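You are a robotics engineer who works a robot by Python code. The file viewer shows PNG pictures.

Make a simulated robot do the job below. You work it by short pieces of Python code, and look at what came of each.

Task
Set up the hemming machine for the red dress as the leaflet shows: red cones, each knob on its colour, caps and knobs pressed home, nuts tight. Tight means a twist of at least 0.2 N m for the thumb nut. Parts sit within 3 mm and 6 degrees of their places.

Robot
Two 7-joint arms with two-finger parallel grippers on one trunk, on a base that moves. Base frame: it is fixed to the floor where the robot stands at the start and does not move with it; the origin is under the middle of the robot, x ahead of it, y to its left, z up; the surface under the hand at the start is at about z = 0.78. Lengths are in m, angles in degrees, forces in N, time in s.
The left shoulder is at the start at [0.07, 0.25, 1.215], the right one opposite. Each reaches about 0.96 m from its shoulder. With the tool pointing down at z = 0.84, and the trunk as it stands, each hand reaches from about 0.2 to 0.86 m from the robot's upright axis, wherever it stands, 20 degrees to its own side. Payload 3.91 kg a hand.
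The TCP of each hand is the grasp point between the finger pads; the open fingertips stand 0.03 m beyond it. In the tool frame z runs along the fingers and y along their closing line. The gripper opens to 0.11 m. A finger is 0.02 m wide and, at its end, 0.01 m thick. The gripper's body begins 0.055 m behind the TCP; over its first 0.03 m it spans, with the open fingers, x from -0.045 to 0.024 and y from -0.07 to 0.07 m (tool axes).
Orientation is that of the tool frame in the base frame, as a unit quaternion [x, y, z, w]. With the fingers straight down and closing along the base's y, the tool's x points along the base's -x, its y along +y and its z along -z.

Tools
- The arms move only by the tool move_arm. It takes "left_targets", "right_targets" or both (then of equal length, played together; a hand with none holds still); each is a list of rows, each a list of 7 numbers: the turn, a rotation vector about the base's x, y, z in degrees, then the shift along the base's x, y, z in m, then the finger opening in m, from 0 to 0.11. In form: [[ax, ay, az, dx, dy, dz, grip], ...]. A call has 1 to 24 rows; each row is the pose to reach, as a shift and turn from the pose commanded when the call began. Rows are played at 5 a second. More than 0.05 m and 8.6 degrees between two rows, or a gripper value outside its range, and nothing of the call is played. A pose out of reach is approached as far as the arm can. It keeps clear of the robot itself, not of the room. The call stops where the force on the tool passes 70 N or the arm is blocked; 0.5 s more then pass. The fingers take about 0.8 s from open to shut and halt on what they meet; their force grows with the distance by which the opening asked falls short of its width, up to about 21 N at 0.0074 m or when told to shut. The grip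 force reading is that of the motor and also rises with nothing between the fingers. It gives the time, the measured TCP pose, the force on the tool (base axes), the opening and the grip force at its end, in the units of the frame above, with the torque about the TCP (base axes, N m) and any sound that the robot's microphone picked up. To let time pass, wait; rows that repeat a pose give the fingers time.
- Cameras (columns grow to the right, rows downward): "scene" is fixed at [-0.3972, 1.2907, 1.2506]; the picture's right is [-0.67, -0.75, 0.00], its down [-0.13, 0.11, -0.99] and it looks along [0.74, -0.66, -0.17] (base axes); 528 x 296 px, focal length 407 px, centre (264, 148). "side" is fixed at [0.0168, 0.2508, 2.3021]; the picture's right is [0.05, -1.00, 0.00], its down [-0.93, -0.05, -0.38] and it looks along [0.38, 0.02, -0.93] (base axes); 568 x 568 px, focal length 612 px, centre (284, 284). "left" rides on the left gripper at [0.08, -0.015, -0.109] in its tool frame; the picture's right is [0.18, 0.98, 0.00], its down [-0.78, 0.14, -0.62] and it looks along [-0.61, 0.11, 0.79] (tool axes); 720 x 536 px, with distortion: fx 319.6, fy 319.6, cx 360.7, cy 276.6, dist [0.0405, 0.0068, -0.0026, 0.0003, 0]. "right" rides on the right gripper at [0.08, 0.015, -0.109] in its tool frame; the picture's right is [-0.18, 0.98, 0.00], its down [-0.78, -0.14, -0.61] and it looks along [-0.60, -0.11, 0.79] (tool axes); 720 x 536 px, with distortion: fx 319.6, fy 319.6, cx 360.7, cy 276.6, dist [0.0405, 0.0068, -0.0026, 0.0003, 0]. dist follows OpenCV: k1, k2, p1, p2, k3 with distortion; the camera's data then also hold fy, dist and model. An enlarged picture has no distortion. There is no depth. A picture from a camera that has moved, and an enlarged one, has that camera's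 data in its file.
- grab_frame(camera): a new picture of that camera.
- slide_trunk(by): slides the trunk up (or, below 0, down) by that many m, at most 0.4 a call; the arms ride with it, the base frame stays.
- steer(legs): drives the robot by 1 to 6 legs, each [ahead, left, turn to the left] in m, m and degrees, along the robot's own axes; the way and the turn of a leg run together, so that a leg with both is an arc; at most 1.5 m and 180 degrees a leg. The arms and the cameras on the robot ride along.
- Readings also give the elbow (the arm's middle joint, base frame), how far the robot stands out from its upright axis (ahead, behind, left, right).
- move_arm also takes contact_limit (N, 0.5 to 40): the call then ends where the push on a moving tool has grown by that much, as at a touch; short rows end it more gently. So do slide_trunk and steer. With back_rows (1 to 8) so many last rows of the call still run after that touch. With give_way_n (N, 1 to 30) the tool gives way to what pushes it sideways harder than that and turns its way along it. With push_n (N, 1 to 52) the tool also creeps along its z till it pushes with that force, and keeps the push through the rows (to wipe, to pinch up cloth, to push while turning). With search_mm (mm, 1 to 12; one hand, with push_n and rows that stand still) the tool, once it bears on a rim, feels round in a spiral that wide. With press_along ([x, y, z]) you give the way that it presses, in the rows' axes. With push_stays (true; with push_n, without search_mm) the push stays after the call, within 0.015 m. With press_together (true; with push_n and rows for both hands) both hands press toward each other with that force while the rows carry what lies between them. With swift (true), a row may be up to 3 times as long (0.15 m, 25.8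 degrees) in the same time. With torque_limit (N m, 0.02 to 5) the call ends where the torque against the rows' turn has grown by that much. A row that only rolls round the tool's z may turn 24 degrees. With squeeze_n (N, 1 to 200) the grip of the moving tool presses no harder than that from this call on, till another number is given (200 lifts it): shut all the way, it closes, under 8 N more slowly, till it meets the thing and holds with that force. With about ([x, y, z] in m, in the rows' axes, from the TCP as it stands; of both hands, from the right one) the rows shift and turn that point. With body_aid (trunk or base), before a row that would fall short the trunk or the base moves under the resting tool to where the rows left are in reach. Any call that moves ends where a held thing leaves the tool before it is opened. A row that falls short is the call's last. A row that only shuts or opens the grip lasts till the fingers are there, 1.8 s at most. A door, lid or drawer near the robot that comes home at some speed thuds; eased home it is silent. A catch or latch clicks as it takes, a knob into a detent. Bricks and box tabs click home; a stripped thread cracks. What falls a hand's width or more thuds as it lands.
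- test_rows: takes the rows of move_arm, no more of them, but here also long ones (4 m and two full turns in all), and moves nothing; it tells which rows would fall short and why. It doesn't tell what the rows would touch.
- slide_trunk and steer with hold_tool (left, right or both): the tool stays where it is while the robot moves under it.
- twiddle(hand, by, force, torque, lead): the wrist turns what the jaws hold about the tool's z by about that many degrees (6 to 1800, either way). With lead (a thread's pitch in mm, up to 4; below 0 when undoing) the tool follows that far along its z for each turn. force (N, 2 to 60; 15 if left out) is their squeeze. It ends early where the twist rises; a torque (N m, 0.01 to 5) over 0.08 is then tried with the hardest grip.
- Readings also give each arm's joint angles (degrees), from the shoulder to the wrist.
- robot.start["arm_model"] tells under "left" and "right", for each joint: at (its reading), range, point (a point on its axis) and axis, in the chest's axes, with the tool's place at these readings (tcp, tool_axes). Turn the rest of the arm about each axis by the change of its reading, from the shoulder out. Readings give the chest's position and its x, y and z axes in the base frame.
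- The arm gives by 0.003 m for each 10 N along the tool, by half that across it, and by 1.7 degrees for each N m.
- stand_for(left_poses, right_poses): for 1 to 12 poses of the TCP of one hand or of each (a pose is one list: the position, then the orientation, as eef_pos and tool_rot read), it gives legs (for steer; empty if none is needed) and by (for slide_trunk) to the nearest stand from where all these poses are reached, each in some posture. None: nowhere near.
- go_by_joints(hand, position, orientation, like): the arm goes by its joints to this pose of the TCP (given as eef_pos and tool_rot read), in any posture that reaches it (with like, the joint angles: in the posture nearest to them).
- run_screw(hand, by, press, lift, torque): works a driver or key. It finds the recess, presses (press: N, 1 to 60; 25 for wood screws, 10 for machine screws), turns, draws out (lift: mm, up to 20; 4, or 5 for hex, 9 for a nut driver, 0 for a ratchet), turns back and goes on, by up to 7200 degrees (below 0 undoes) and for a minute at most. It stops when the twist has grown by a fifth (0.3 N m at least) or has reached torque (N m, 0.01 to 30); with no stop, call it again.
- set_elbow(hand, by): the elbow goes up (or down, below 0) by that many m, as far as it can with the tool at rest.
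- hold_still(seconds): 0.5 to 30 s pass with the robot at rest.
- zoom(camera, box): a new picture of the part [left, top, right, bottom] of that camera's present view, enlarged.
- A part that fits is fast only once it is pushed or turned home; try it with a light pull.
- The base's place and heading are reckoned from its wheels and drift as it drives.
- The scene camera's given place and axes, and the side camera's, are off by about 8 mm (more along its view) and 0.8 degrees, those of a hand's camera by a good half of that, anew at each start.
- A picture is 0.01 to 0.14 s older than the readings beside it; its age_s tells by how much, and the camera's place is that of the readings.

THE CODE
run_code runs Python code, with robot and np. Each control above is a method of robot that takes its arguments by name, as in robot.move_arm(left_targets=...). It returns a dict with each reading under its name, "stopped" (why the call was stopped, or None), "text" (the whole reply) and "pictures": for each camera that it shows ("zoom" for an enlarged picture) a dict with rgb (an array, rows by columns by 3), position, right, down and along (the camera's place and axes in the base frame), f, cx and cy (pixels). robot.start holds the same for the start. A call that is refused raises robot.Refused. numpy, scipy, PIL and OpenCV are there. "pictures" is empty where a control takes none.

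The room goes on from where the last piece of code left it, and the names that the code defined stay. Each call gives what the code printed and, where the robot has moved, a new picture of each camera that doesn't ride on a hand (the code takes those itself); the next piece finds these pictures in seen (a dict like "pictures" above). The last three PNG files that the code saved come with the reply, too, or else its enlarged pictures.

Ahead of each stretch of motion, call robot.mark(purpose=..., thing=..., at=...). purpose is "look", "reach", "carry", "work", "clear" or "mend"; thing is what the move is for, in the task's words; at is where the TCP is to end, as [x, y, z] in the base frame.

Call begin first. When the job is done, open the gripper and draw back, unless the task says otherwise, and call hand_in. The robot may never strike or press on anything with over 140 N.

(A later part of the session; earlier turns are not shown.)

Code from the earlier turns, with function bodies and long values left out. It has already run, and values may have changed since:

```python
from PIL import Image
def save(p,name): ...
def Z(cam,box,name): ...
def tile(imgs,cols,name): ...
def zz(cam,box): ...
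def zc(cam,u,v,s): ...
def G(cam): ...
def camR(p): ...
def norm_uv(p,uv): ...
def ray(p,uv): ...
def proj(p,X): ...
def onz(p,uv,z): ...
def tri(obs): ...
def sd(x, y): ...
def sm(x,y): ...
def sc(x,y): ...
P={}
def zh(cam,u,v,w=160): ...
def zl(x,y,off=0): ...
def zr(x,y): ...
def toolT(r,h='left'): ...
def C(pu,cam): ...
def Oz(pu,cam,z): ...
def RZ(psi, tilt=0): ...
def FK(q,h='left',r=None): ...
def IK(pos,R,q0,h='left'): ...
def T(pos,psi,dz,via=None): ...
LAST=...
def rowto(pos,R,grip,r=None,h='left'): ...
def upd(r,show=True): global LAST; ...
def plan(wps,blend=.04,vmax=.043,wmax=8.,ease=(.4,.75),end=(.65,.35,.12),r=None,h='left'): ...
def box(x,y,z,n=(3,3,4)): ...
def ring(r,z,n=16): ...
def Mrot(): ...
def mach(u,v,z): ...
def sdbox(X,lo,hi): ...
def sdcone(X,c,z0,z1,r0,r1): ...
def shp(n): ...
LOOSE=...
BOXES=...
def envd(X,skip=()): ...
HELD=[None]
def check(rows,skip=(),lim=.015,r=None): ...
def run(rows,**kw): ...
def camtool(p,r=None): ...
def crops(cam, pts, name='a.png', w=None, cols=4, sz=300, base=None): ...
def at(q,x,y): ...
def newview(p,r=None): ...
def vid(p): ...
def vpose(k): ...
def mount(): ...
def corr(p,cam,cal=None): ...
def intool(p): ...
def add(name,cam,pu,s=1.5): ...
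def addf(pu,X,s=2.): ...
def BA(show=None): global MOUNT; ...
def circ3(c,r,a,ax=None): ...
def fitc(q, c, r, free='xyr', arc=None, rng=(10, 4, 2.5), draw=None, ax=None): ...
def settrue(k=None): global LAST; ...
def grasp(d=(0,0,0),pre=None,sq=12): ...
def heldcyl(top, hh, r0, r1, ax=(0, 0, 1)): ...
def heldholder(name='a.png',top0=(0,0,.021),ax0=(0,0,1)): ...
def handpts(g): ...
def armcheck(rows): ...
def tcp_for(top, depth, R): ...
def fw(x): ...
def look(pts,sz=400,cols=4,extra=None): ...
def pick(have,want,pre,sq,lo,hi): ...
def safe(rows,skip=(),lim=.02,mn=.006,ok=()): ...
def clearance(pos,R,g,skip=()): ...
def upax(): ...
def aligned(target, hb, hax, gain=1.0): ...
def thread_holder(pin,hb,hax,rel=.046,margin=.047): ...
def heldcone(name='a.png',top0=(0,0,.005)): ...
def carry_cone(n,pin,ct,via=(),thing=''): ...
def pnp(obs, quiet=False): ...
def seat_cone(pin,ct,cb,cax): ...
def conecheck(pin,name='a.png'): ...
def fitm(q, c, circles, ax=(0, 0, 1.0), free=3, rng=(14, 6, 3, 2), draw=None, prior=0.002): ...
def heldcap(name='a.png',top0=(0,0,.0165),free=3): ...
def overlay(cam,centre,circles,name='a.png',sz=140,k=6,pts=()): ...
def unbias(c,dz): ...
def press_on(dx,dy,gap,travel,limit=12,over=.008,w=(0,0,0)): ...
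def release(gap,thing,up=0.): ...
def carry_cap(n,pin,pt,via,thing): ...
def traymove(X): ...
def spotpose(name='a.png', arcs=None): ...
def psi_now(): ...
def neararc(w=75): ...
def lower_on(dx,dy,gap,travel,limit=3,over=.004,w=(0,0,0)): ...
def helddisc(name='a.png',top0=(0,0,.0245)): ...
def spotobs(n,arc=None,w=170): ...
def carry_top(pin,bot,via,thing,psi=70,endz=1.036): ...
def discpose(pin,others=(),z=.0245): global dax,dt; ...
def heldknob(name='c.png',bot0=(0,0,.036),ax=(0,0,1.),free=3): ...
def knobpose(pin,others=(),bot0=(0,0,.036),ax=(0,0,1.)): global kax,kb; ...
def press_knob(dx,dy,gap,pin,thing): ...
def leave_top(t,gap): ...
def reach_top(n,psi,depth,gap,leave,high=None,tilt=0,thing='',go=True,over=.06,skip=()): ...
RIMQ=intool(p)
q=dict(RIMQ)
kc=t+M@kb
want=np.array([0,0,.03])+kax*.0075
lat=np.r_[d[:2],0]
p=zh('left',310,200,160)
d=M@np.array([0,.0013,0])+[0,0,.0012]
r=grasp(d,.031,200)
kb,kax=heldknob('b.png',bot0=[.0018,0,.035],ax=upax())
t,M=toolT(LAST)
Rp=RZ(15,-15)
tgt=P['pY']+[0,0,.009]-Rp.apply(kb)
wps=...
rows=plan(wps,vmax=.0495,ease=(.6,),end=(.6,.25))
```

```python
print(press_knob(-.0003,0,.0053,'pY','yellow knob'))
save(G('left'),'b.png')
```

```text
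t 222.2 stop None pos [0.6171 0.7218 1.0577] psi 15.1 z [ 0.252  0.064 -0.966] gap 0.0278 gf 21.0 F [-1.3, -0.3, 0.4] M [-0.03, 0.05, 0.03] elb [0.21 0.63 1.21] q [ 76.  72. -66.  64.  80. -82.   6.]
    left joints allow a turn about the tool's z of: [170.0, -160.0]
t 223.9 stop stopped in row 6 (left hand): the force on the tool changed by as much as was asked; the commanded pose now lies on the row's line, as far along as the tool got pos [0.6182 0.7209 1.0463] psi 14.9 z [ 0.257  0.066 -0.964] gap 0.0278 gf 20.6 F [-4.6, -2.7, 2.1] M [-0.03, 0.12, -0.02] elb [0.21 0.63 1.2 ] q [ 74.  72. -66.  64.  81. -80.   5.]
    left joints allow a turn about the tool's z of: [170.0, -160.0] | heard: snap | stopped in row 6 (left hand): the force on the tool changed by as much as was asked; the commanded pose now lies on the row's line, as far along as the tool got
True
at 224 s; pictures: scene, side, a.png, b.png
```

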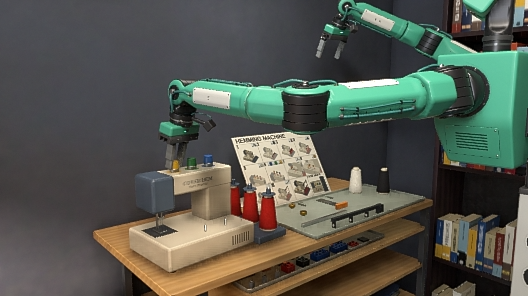

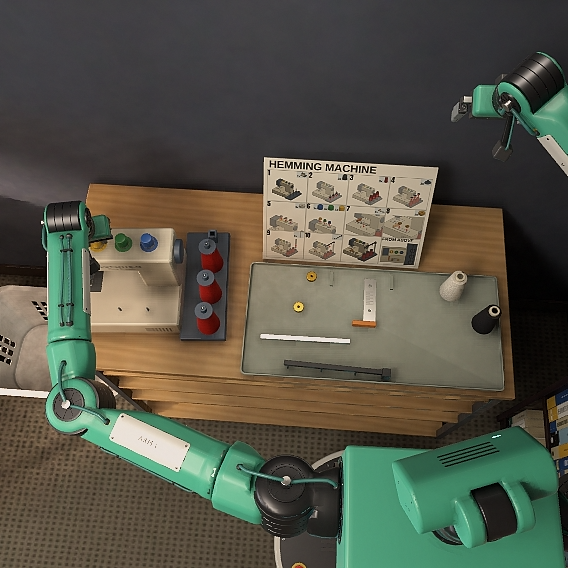

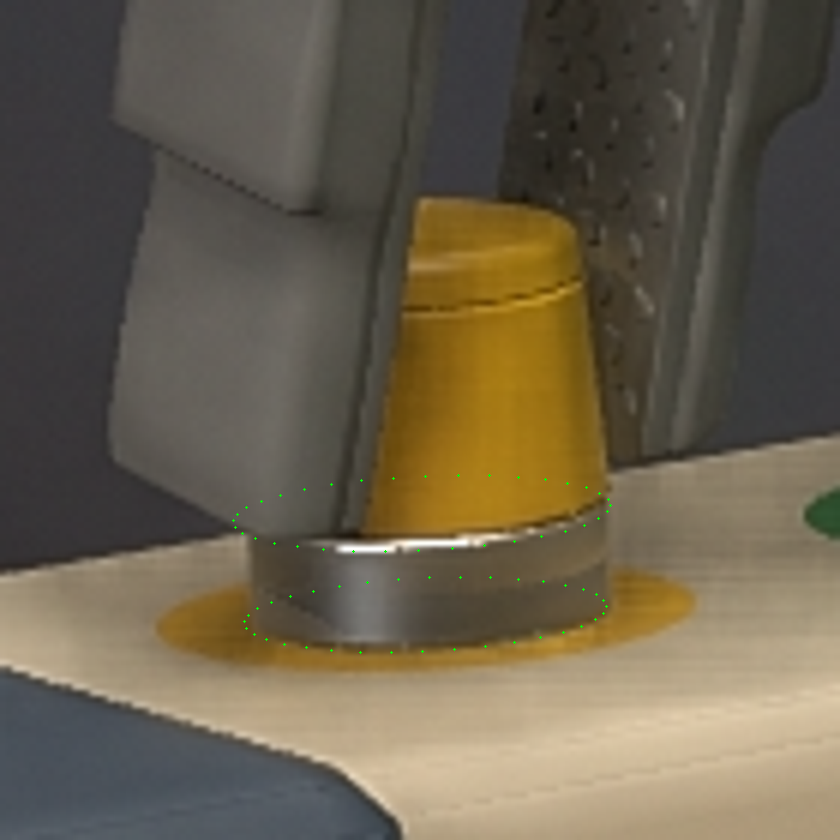

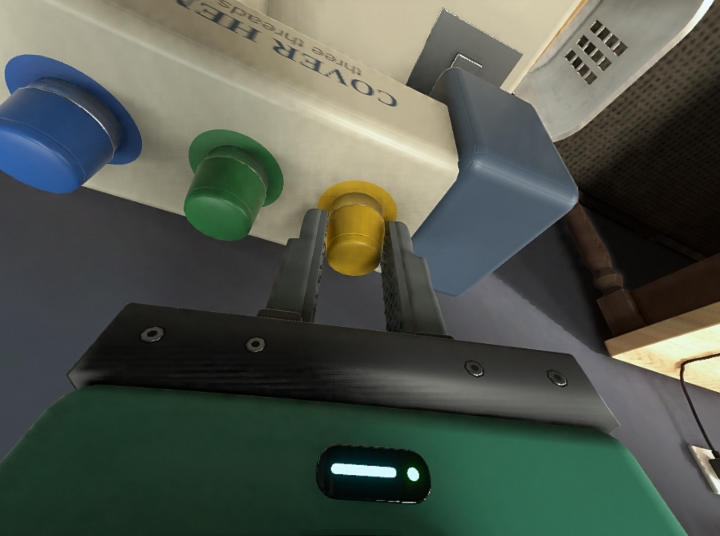

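```python
f0=np.array([.529,.075,.795])
c3=crops('side',{'fence':f0,'g':(P['g1']+P['g2'])/2},'a.png',sz=400)
c2=crops('scene',{'fence':f0},'b.png',sz=200)
tile([np.array(Image.fromarray(c3['fence']['rgb'][100:300,100:300]).resize((800,800),Image.BICUBIC)),np.array(Image.fromarray(c2['fence']['rgb']).resize((800,800),Image.BICUBIC))],2,'b.png')
q,d=overlay('scene',P['st2']-[0,0,.008],[(P['st2'],.002),(np.r_[P['st2'][:2],.848],.003)],'c.png',sz=100,k=8); print(P['st1'],P['st2'],P['np1'])
```

```text
[0.5161 0.6934 0.8659] [0.5194 0.6234 0.8659] [0.5603 0.8203 0.848 ]
at 224 s; pictures: a.png, b.png, c.png
```

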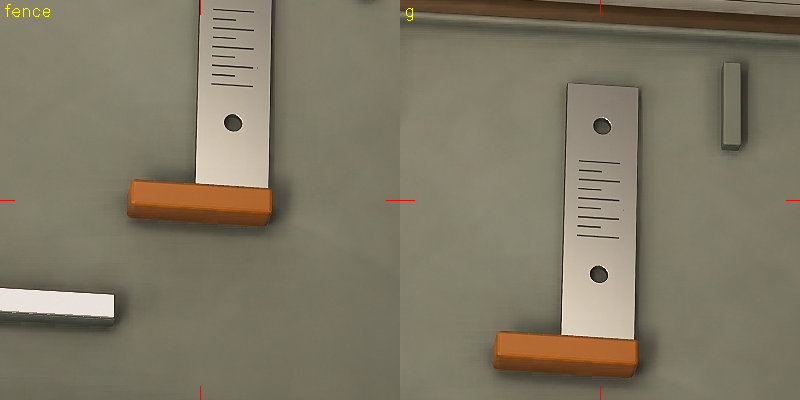

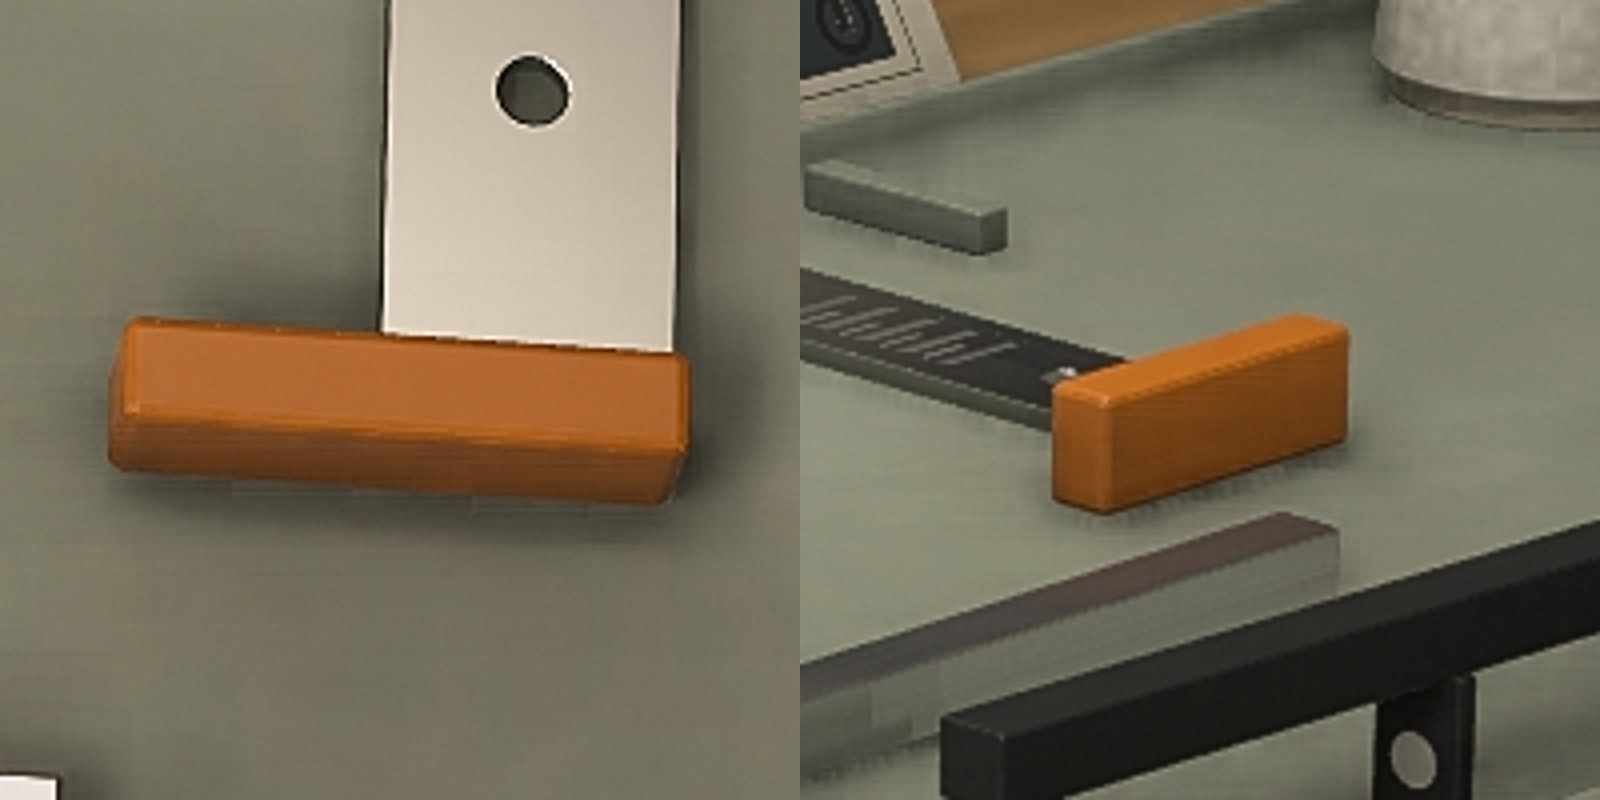

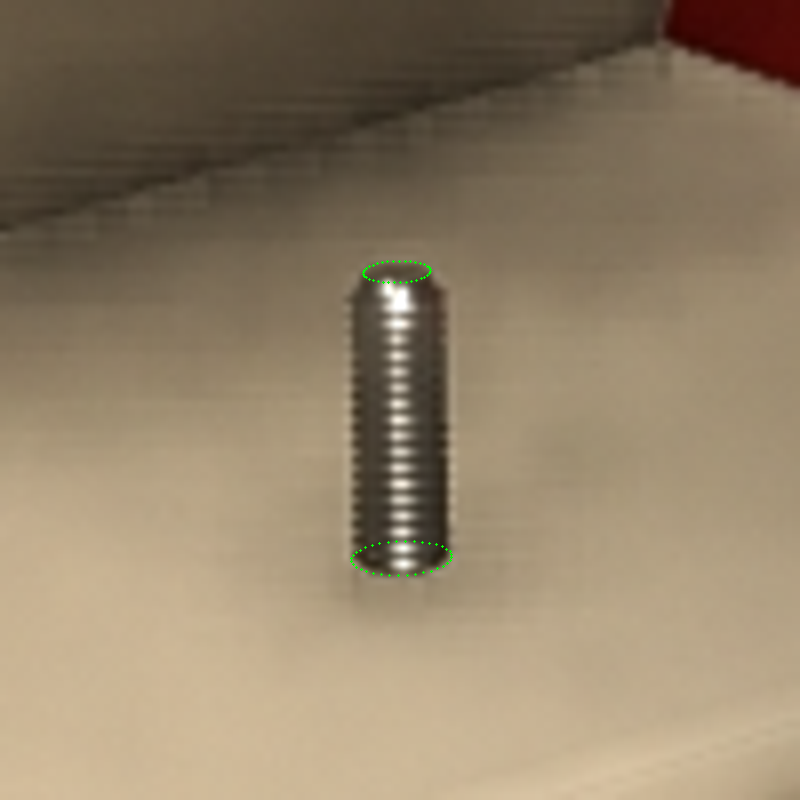

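```python
fs=lambda x,y:(corr(c3['fence'],'side'),(100+x/4,100+y/4)); fc=lambda x,y:(corr(c2['fence'],'scene'),((x-800)/4,y/4))
FC=[tri([fs(*a),fc(*b)]) for a,b in[((128,318),(1052,384)),((690,353),(1298,314)),((686,450),(1350,328)),((123,412),(1103,403))]]
for f_ in FC: print(f_)
P['g1']=Oz(at(c3['g'],602.5,126),'side',.786); P['g2']=Oz(at(c3['g'],598.5,274),'side',.786); print(P['g1'],P['g2'])
gu=(P['g1']-P['g2'])/np.linalg.norm(P['g1']-P['g2']); gyaw=np.degrees(np.arctan2(gu[1],gu[0])); fcen=np.mean([f_[0] for f_ in FC],0); s_=(fcen-P['g2'])@gu
P['fence']=P['g2']+gu*s_; P['fence'][2]=fcen[2]; print(gyaw,s_,P['fence'])
release(.038,'yellow knob',.0006); LOOSE['kYp']=P['bY']+[0,0,.031]; t,M=toolT(LAST)
rows=reach_top('fence',90+gyaw,P['fence'][2]-.7925,.032,[(t+[0,0,.045],None,None,.02),(np.r_[t[0]-.03,.58,1.095],RZ(30,-10),.032,.05),(np.r_[t[0]-.07,.40,1.04],RZ(55,-4),.032,.08)],thing='hem guide',over=.05,skip=['kYp','pY'],high=.91)
c1=look(['g1','g2','fence'],sz=500,cols=3)
```

```text
(array([0.5345, 0.1051, 0.8024]), [0.2, 0.2])
(array([0.5334, 0.0448, 0.8022]), [0.0, 0.0])
(array([0.5225, 0.0454, 0.8024]), [0.1, 0.1])
(array([0.5241, 0.1055, 0.8017]), [0.2, 0.2])
[0.6383 0.058  0.786 ] [0.5684 0.0598 0.786 ]
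-1.5261845948881994 -0.040169817331906756 [0.5282 0.0609 0.8022]
t 225.2 stop None pos [0.619  0.7225 1.0455] psi 15.0 z [ 0.254  0.064 -0.965] gap 0.0377 gf 0.0 F [-0.1, 0.4, -0.5] M [-0.04, -0.01, -0.04] elb [0.21 0.63 1.2 ] q [ 74.  72. -66.  64.  81. -80.   5.]
    left joints allow a turn about the tool's z of: [170.0, -160.0]
22 rows; close: {'finger-disY': (9.8, 0), 'finger-disG': (17.7, 0), 'finger-kGp': (13.6, 0), 'finger-marm': (15.9, 0), 'finger-head': (11.9, 0), 'finger-tray': (11.5, 21)}
arm (np.float64(0.103), 'cap1', 20) ik err 0.0 q [ 58.  25. -81.  97.  60. -89. 159.] elbow [0.38 0.4  1.03]
t 230.6 stop None pos [0.5272 0.0631 0.8227] psi 88.4 z [-0.003  0.006 -1.   ] gap 0.0318 gf 0.0 F [0.7, 0.3, -0.3] M [0.0, 0.02, -0.02] elb [0.38 0.4  1.03] q [ 57.  26. -80.  98.  60. -89. 159.]
    left joints allow a turn about the tool's z of: [340.0, -40.0]
at 231 s; pictures: scene, side, a.png, b.png
```

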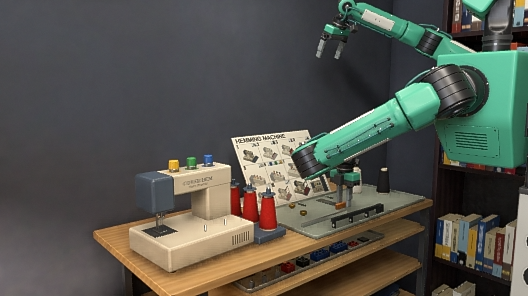

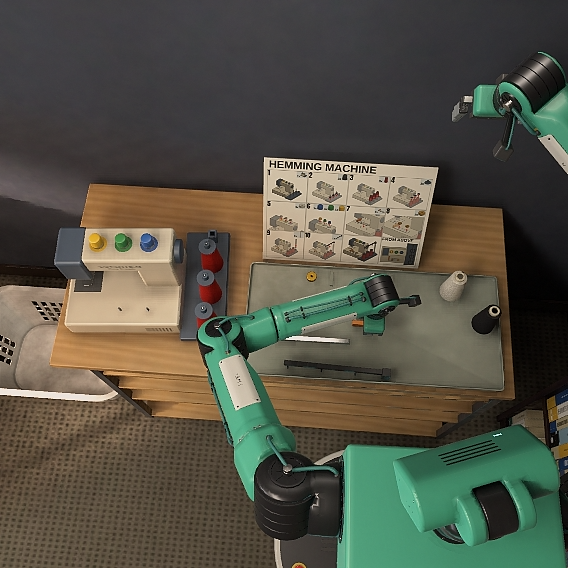

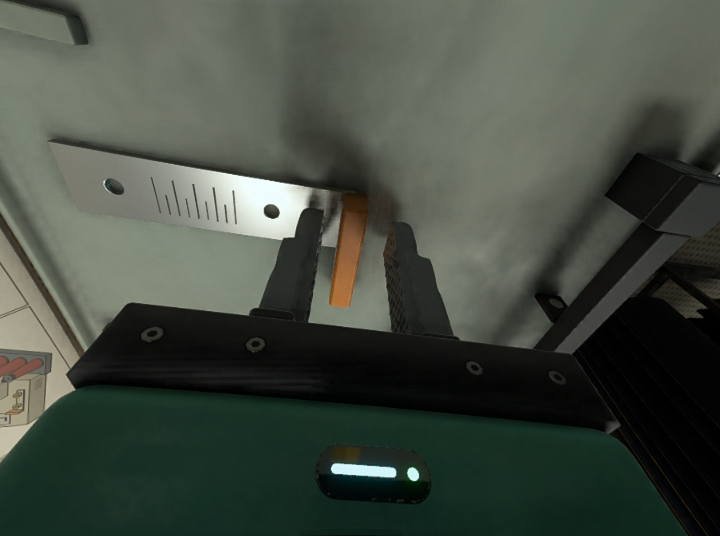

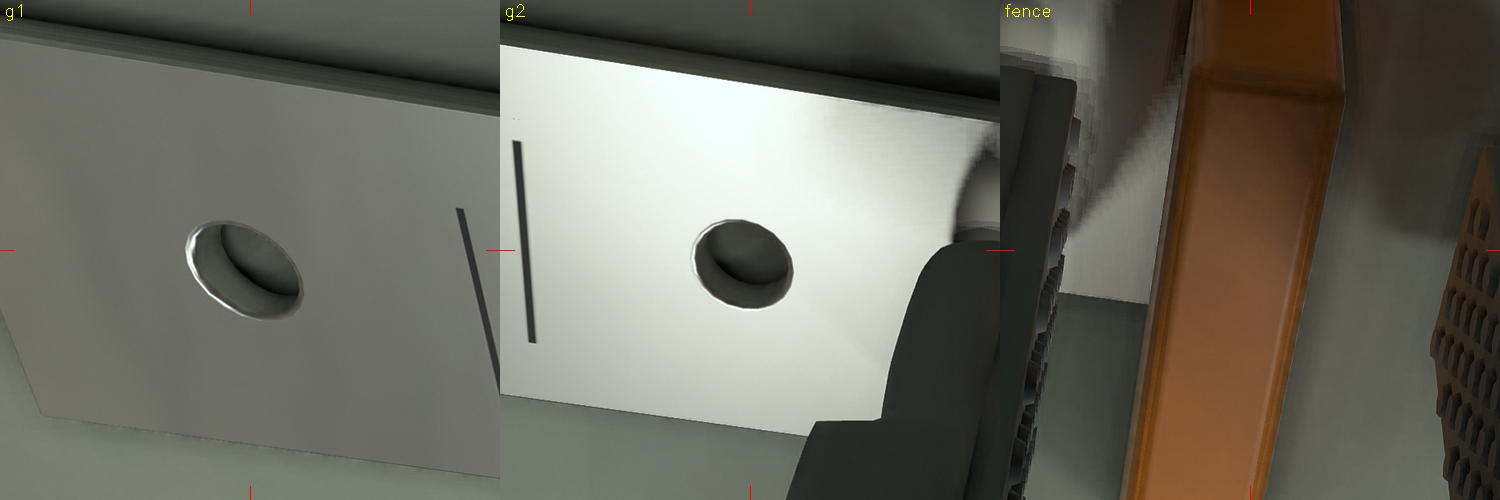

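```python
def guidefit(z0=.033,h1=None,h2=None,name='b.png',fix=True):
    out=[];ims=[];qs=[]
    for h in(h1,h2):
        u,v=proj(intool(G('left')),h)[0]; p=zh('left',u,v,120); q=intool(p); d=p['rgb'].copy()
        a,e,_=fitc(q,h,.0041,'xy',rng=(26,10,4)); a,e,_=fitc(q,a[:3],.0041,'xyr',rng=(3,2),draw=d); out.append(a); ims.append(d); qs.append(q); print(a,e)
    tile(ims,2,name); print('spacing',np.linalg.norm(out[0][:3]-out[1][:3])); return out[0][:3],out[1][:3],qs
t,M=toolT(LAST)
h=[onz(intool(at(c1[n],*xy)[0]),at(c1[n],*xy)[1],.0367) for n,xy in(('g1',(245,270)),('g2',(742.5,264.5)))]
mt,_=mount(); k_=.070/np.linalg.norm(h[0]-h[1]); h=[mt+(x-mt)*k_ for x in h]; print(h)
h1,h2,_=guidefit(h1=h[0],h2=h[1])
fcn=h2+(h2-h1)/.07*.0402; print(fcn, np.degrees(np.arctan2((h2-h1)[0],(h2-h1)[1])))
```

```text
[array([ 0.0004, -0.1121,  0.0363]), array([ 0.001 , -0.0421,  0.0363])]
[ 0.0003 -0.1121  0.0363  0.0041] 0.33
[ 0.001  -0.042   0.0363  0.004 ] 0.4
spacing 0.0701146586330627
[ 0.0014 -0.0018  0.0363] 0.5848925430466861
at 231 s; pictures: b.png
```

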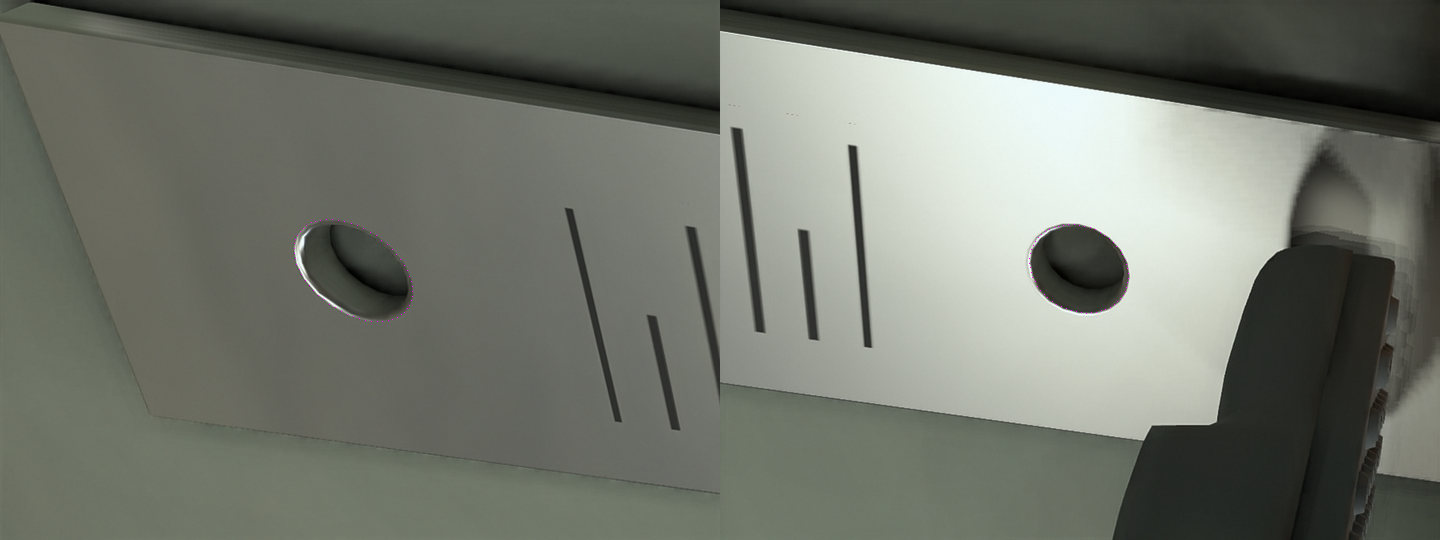

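```python
pick(fcn,[0,0,.0328],.02,200,.007,.014); BOXES.pop('fence')
HELD[0]=np.vstack([box((-.016,.016),(-.131,0),(.033,.036),(3,12,2)),box((-.045,.016),(-.006,.006),(.016,.036),(6,2,2))])
sv=(P['st1']-P['st2']); sv/=np.linalg.norm(sv); syaw=np.degrees(np.arctan2(-sv[0],sv[1])); print(syaw)
t,M=toolT(LAST); tgt=P['st1']+sv*.0402+[0,0,.036+.045]
rows=plan([(t+[0,0,.08],None,None,.05),(np.array([.51,.20,.99]),RZ(65),None,.1),(np.array([.485,.45,1.025]),RZ(22),None,.1),(tgt+[-.008,-.02,.06],RZ(syaw),None,.04),(tgt,)])
safe(rows); armcheck(rows)
robot.mark(purpose='carry',thing='hem guide',at=(tgt-[0,0,.063]).tolist()); run(rows)
c1=look(['st1','st2','np2','np1'],sz=350,cols=4)
h1,h2,gq=guidefit(h1=[0,-.1102,.033],h2=[0,-.0402,.033],name='c.png')
```

```text
t 231.3 stop None pos [0.529  0.061  0.8193] psi 88.4 z [-0.007  0.002 -1.   ] gap 0.0112 gf 20.7 F [-2.5, 0.2, 2.6] M [0.0, 0.02, 0.0] elb [0.38 0.4  1.03] q [ 57.  25. -80.  97.  60. -89. 158.]
    left joints allow a turn about the tool's z of: [340.0, -50.0]
2.7038317597955115
22 rows; close: {'finger-tray': (12.4, 0), 'held-rimB': (14.8, 0), 'held-tray': (5.5, 0), 'body-head': (15.6, 21), 'held-head': (17.6, 21), 'body-marm': (19.6, 21)}
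arm (np.float64(0.087), 'kYp', 21) ik err 0.0 q [ 62.  79. -70.  68.  88. -82.  -9.] elbow [0.16 0.64 1.19]
t 236.6 stop None pos [0.5157 0.7312 0.9481] psi 3.0 z [-0.002 -0.01  -1.   ] gap 0.0113 gf 20.9 F [-0.5, 1.0, -0.6] M [0.02, 0.03, 0.0] elb [0.16 0.64 1.2 ] q [ 63.  79. -70.  68.  88. -82.  -8.]
    left joints allow a turn about the tool's z of: [160.0, -180.0]
[ 0.0004 -0.1093  0.033   0.004 ] 0.32
[ 0.0008 -0.0397  0.033   0.004 ] 0.27
spacing 0.06961369528596349
at 237 s; pictures: scene, side, a.png, b.png, c.png
```

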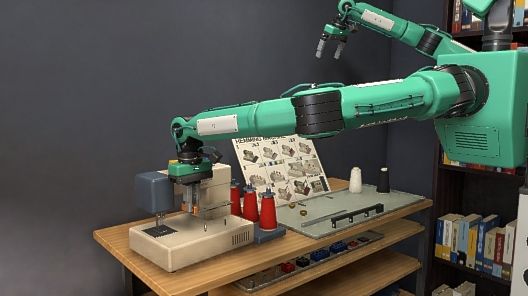

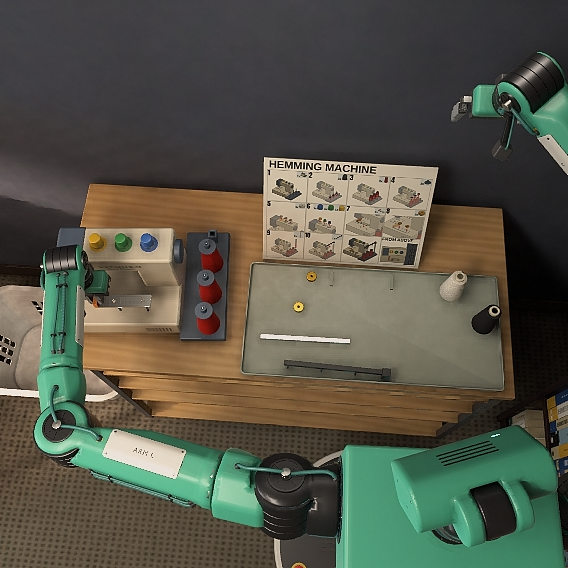

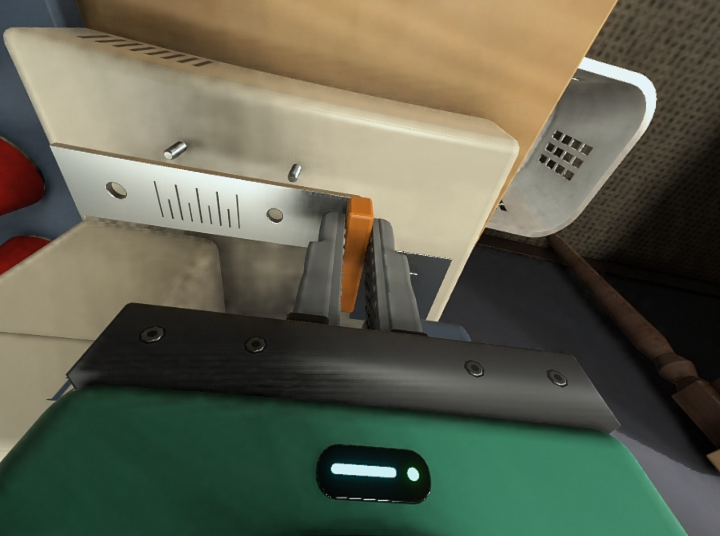

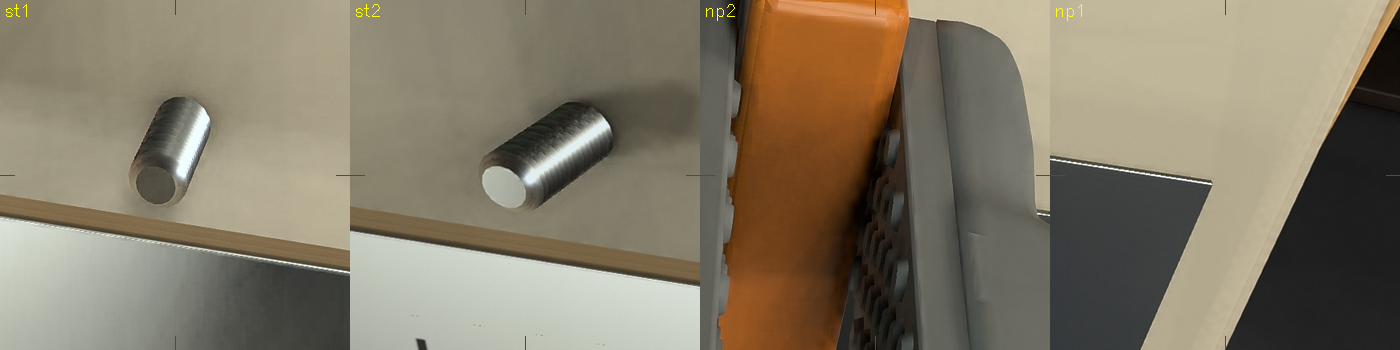

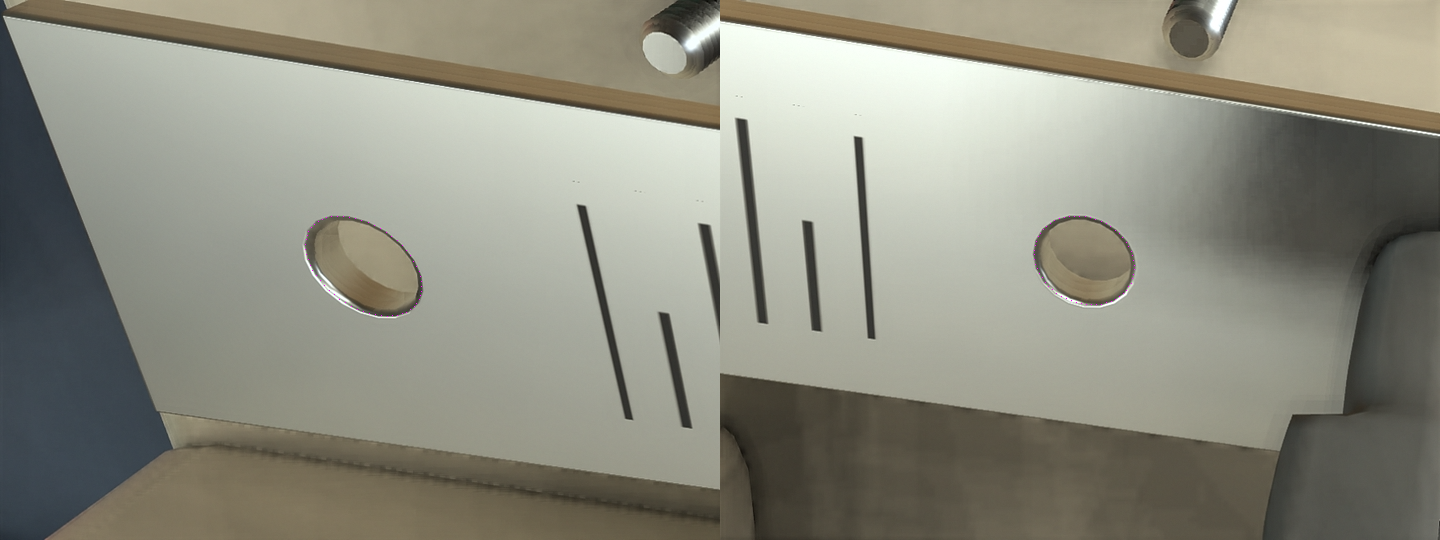

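```python
pnp([('st1',at(c1['st1'],155.5,185.5),1.5),('st2',at(c1['st2'],503.5,187.5),1.5),('np1',at(c1['np1'],1212,184),4)])
t,M=toolT(LAST); H1,H2=t+M@h1,t+M@h2; print((H1-P['st2'])*1000,(H2-P['st1'])*1000)
e_=(H1-H2)/np.linalg.norm(H1-H2); n_=np.cross([0,0,1],e_); cor=[H1+e_*.021+n_*s*.016 for s in(1,-1)]+[H2+n_*s*.016 for s in(1,-1)]
q1,d1=overlay('side',(H1+H2)/2+[-.01,0,0],[(H1,.004),(H2,.004),(P['st1'],.002),(P['st2'],.002)],sz=300,k=4,pts=cor)
q2,d2=overlay('scene',(H1+H2)/2-[0,0,.02],[(H1,.004),(H2,.004),(P['st1'],.002),(P['st2'],.002)],'b.png',sz=290,k=4,pts=cor)
```

```text
pnp [ 0.05  0.04 -0.05] [-1.1  1.6 -0.8] res mm [0.05 0.05 0.18]
[ 0.0851  0.2744 49.6123] [-0.5505 -0.1835 48.99  ]
at 237 s; pictures: a.png, b.png
```

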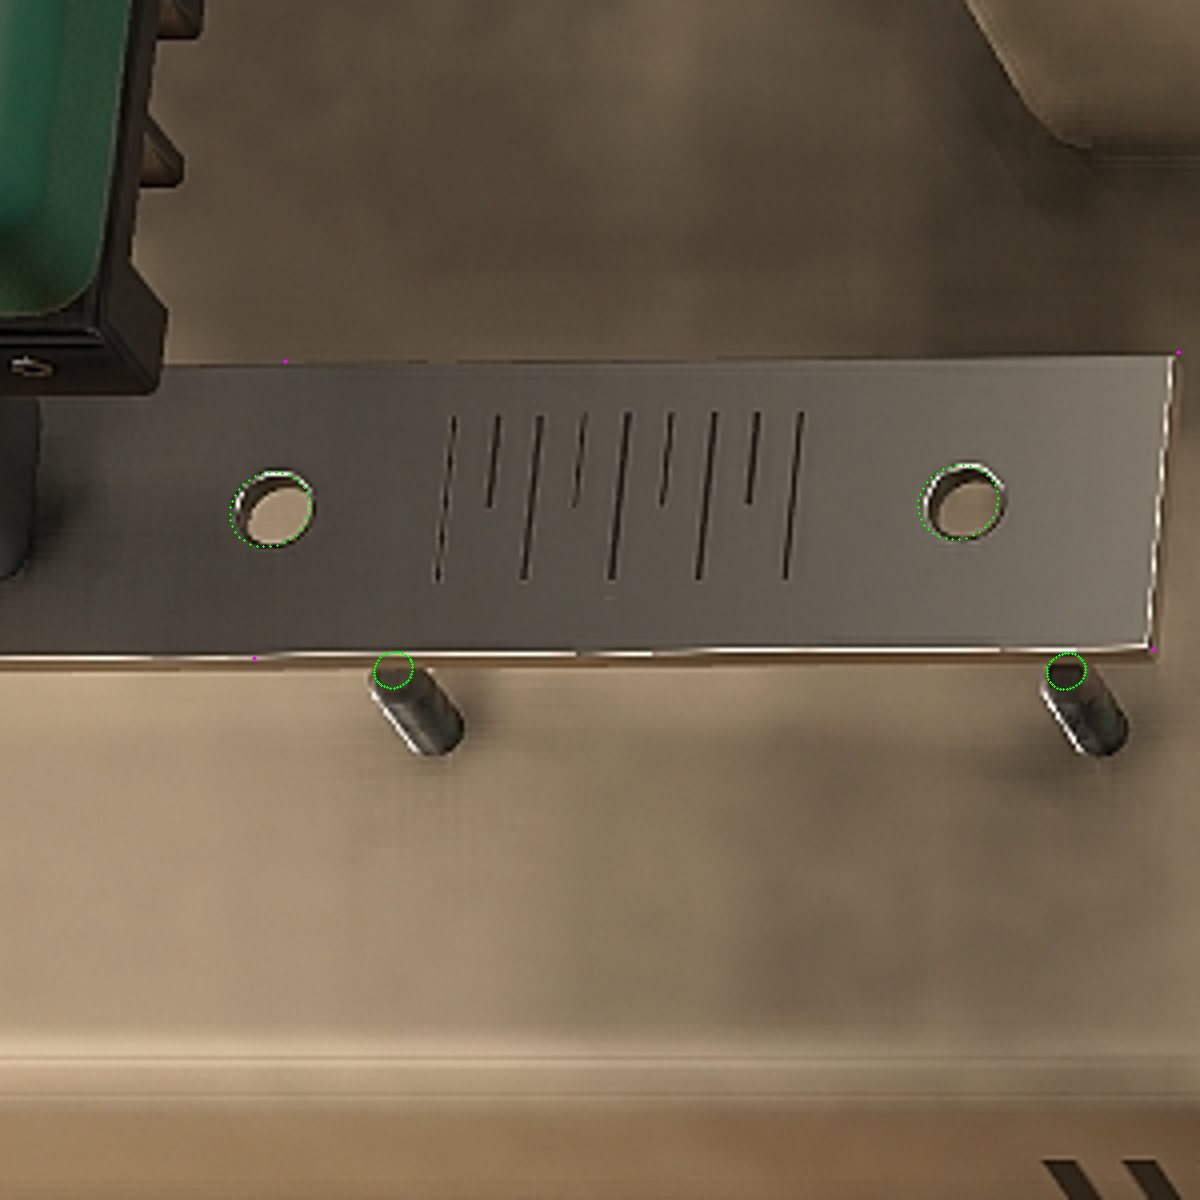

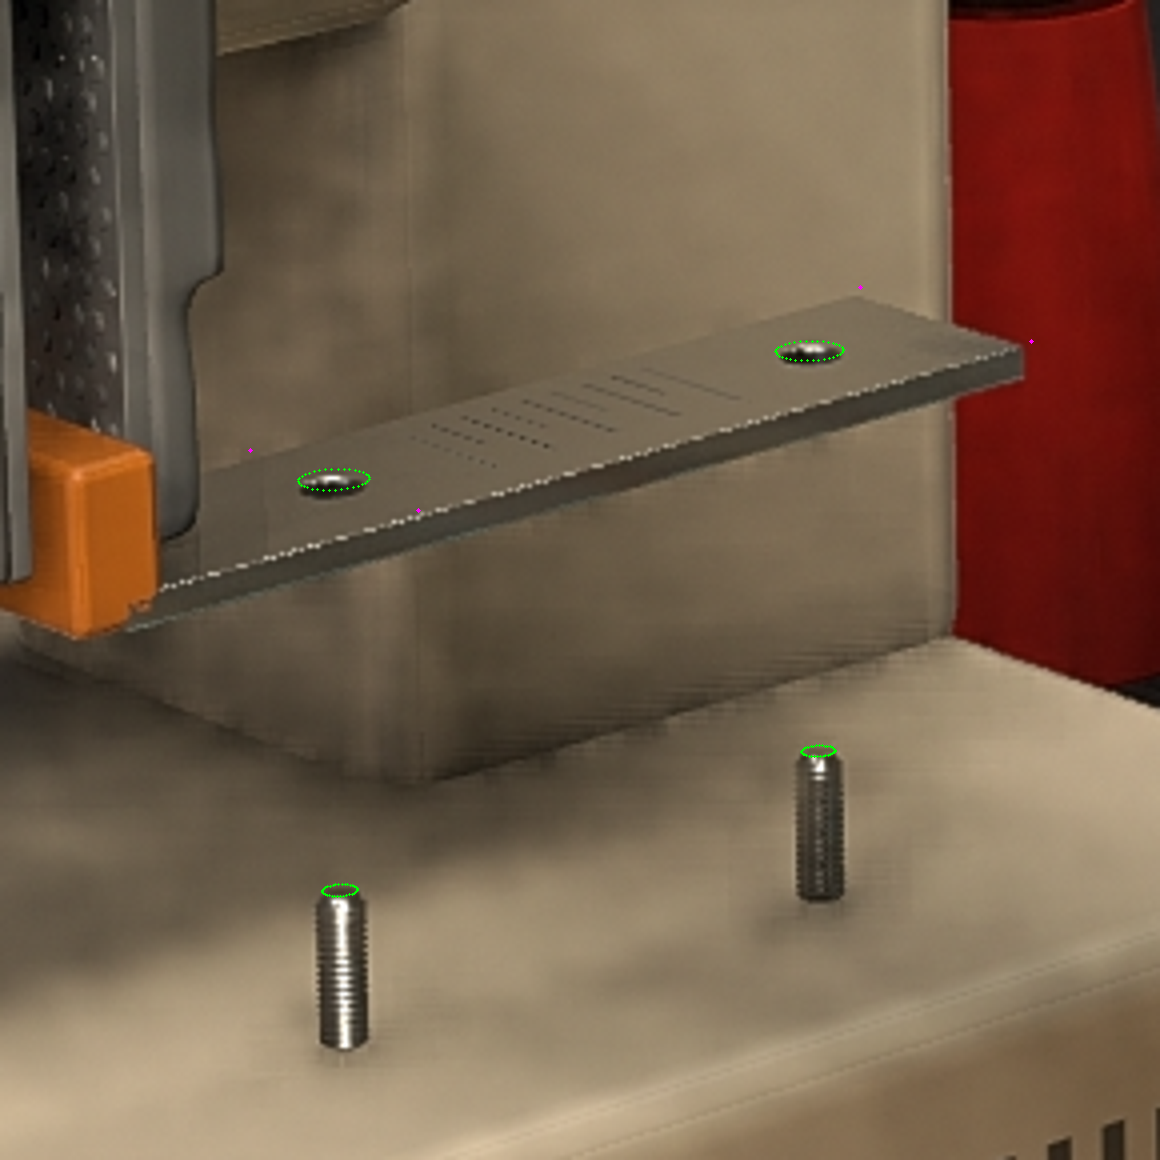

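```python
u=np.cumsum([.7,1,1,.7,.35,.12]); u/=u[-1]
run([[0,0,-.2*s,.0004*s,0,-.042*s,0] for s in u])
def guidecheck(dz):
    a,b=P['st2']+[0,0,dz],P['st1']+[0,0,dz]; out=[]
    for cam in('side','scene'):
        for X in(a,b):
            q,d=overlay(cam,X,[(X,.004)],sz=60,k=10); out.append((q,d))
    tile([o[1] for o in out],2,'a.png'); return out
GC=guidecheck(.0065)
h1,h2,gq=guidefit(h1=[0,-.1102,.0337],h2=[0,-.0402,.0337],name='c.png')
```

```text
t 238.1 stop None pos [0.5137 0.7311 0.9051] psi 2.3 z [ 0.    -0.008 -1.   ] gap 0.0113 gf 20.7 F [0.4, -0.1, -1.5] M [0.0, -0.02, 0.04] elb [0.16 0.64 1.18] q [ 59.  78. -71.  67.  89. -77.  -9.]
    left joints allow a turn about the tool's z of: [160.0, -180.0]
[ 0.0001 -0.1098  0.0337  0.004 ] 0.3
[ 0.0004 -0.0398  0.0337  0.004 ] 0.38
spacing 0.06992558851706401
at 238 s; pictures: scene, side, a.png, c.png
```

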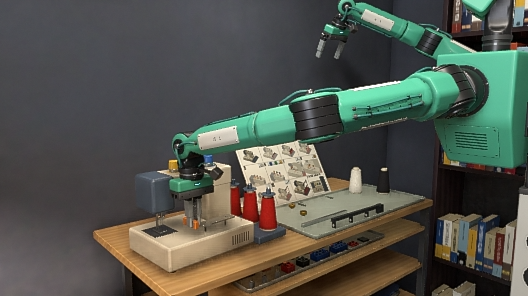

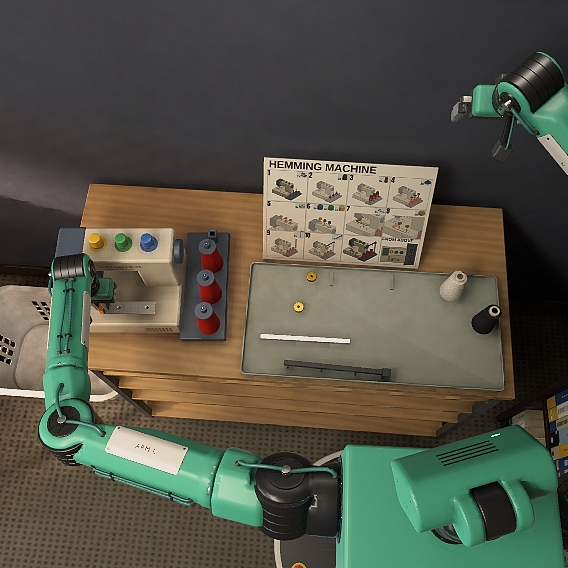

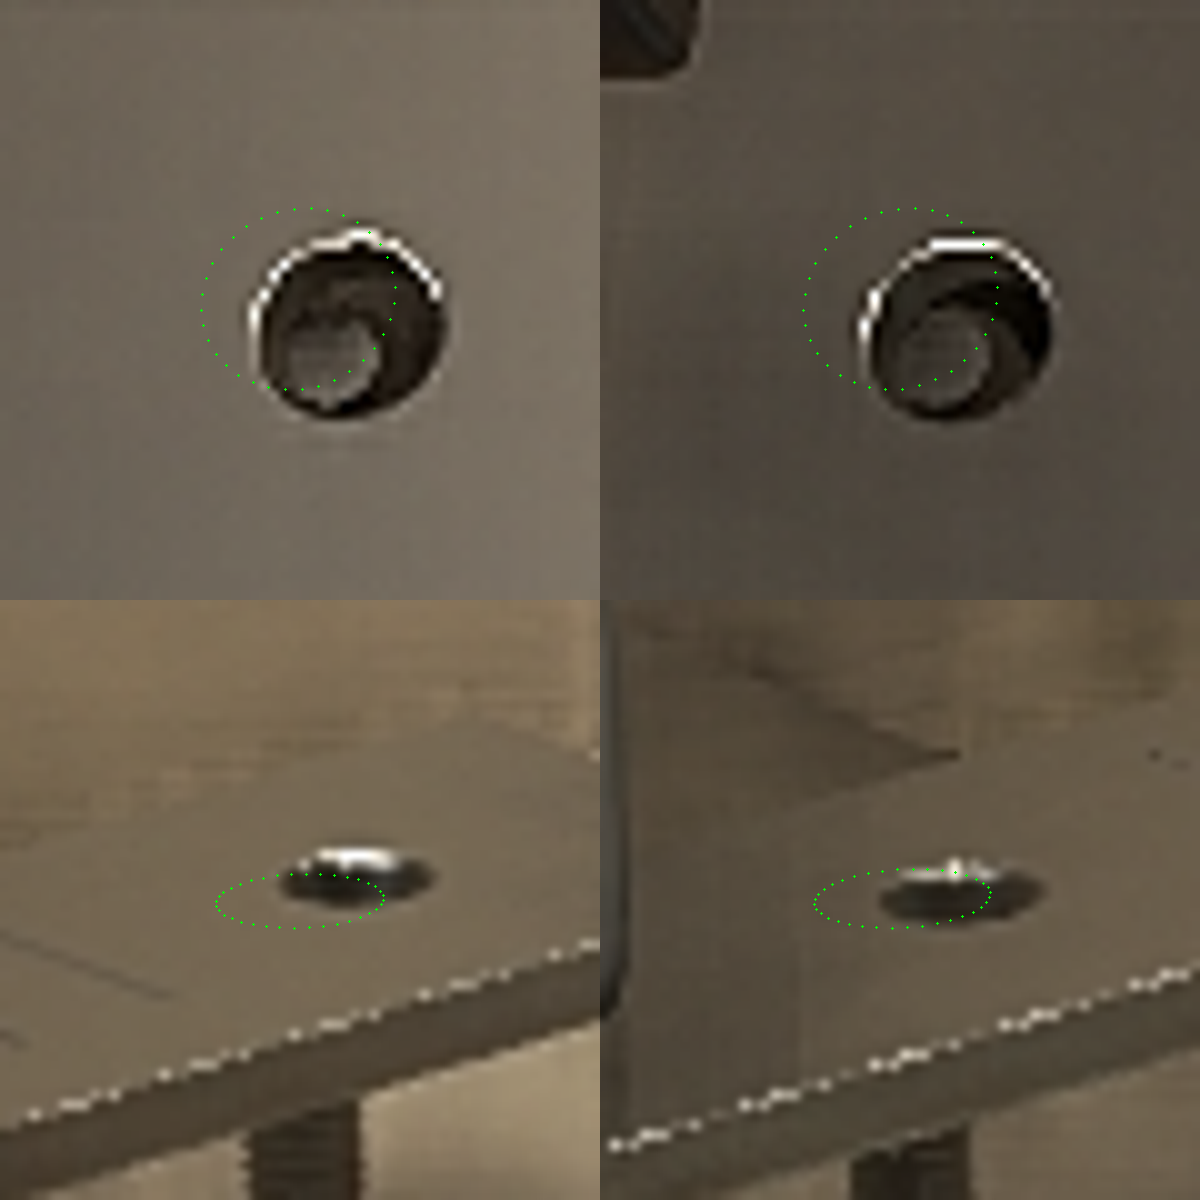

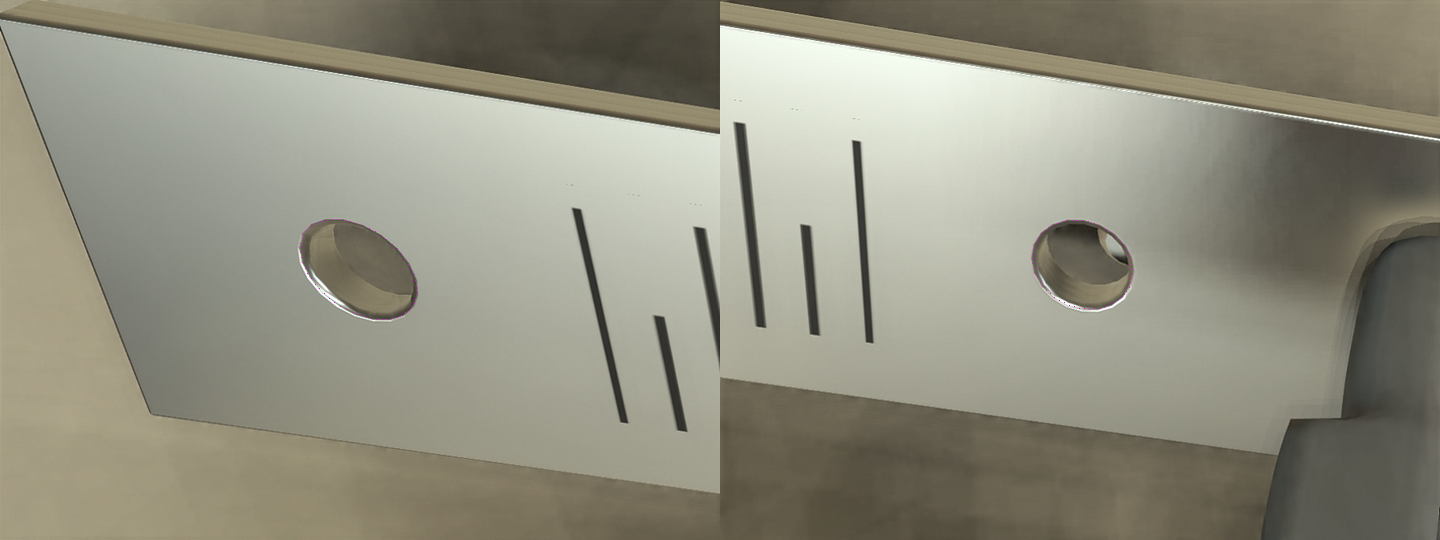

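```python
def guideerr(GC,pix):
    E=[]
    for i,n in enumerate(('st2','st1')):
        a,b=pix[i],pix[i+2]; X,e=tri([(GC[i][0],((a[0]%600)/10,(a[1]%600)/10)),(GC[i+2][0],((b[0]%600)/10,(b[1]%600)/10))]); E.append(X-P[n]); print(n,(X-P[n])*1000,e)
    return E
E=guideerr(GC,[(349,325),(956,329),(358,877),(961,893)])
d=-(E[0]+E[1])/2
run([[0,0,0,d[0]*s,d[1]*s,-.001*s,0] for s in(.6,1)])
GC=guidecheck(.0057)
```

```text
st2 [-1.3419 -2.4819  7.4674] [0.0, 0.0]
st1 [-1.1645 -2.4541  6.4872] [0.0, 0.0]
t 239.0 stop None pos [0.5152 0.7334 0.9069] psi 2.3 z [ 0.    -0.008 -1.   ] gap 0.0113 gf 21.4 F [0.4, -0.3, -0.5] M [0.01, 0.0, 0.01] elb [0.16 0.64 1.18] q [ 59.  78. -71.  66.  89. -77. -10.]
    left joints allow a turn about the tool's z of: [160.0, -180.0]
at 239 s; pictures: scene, side, a.png
```

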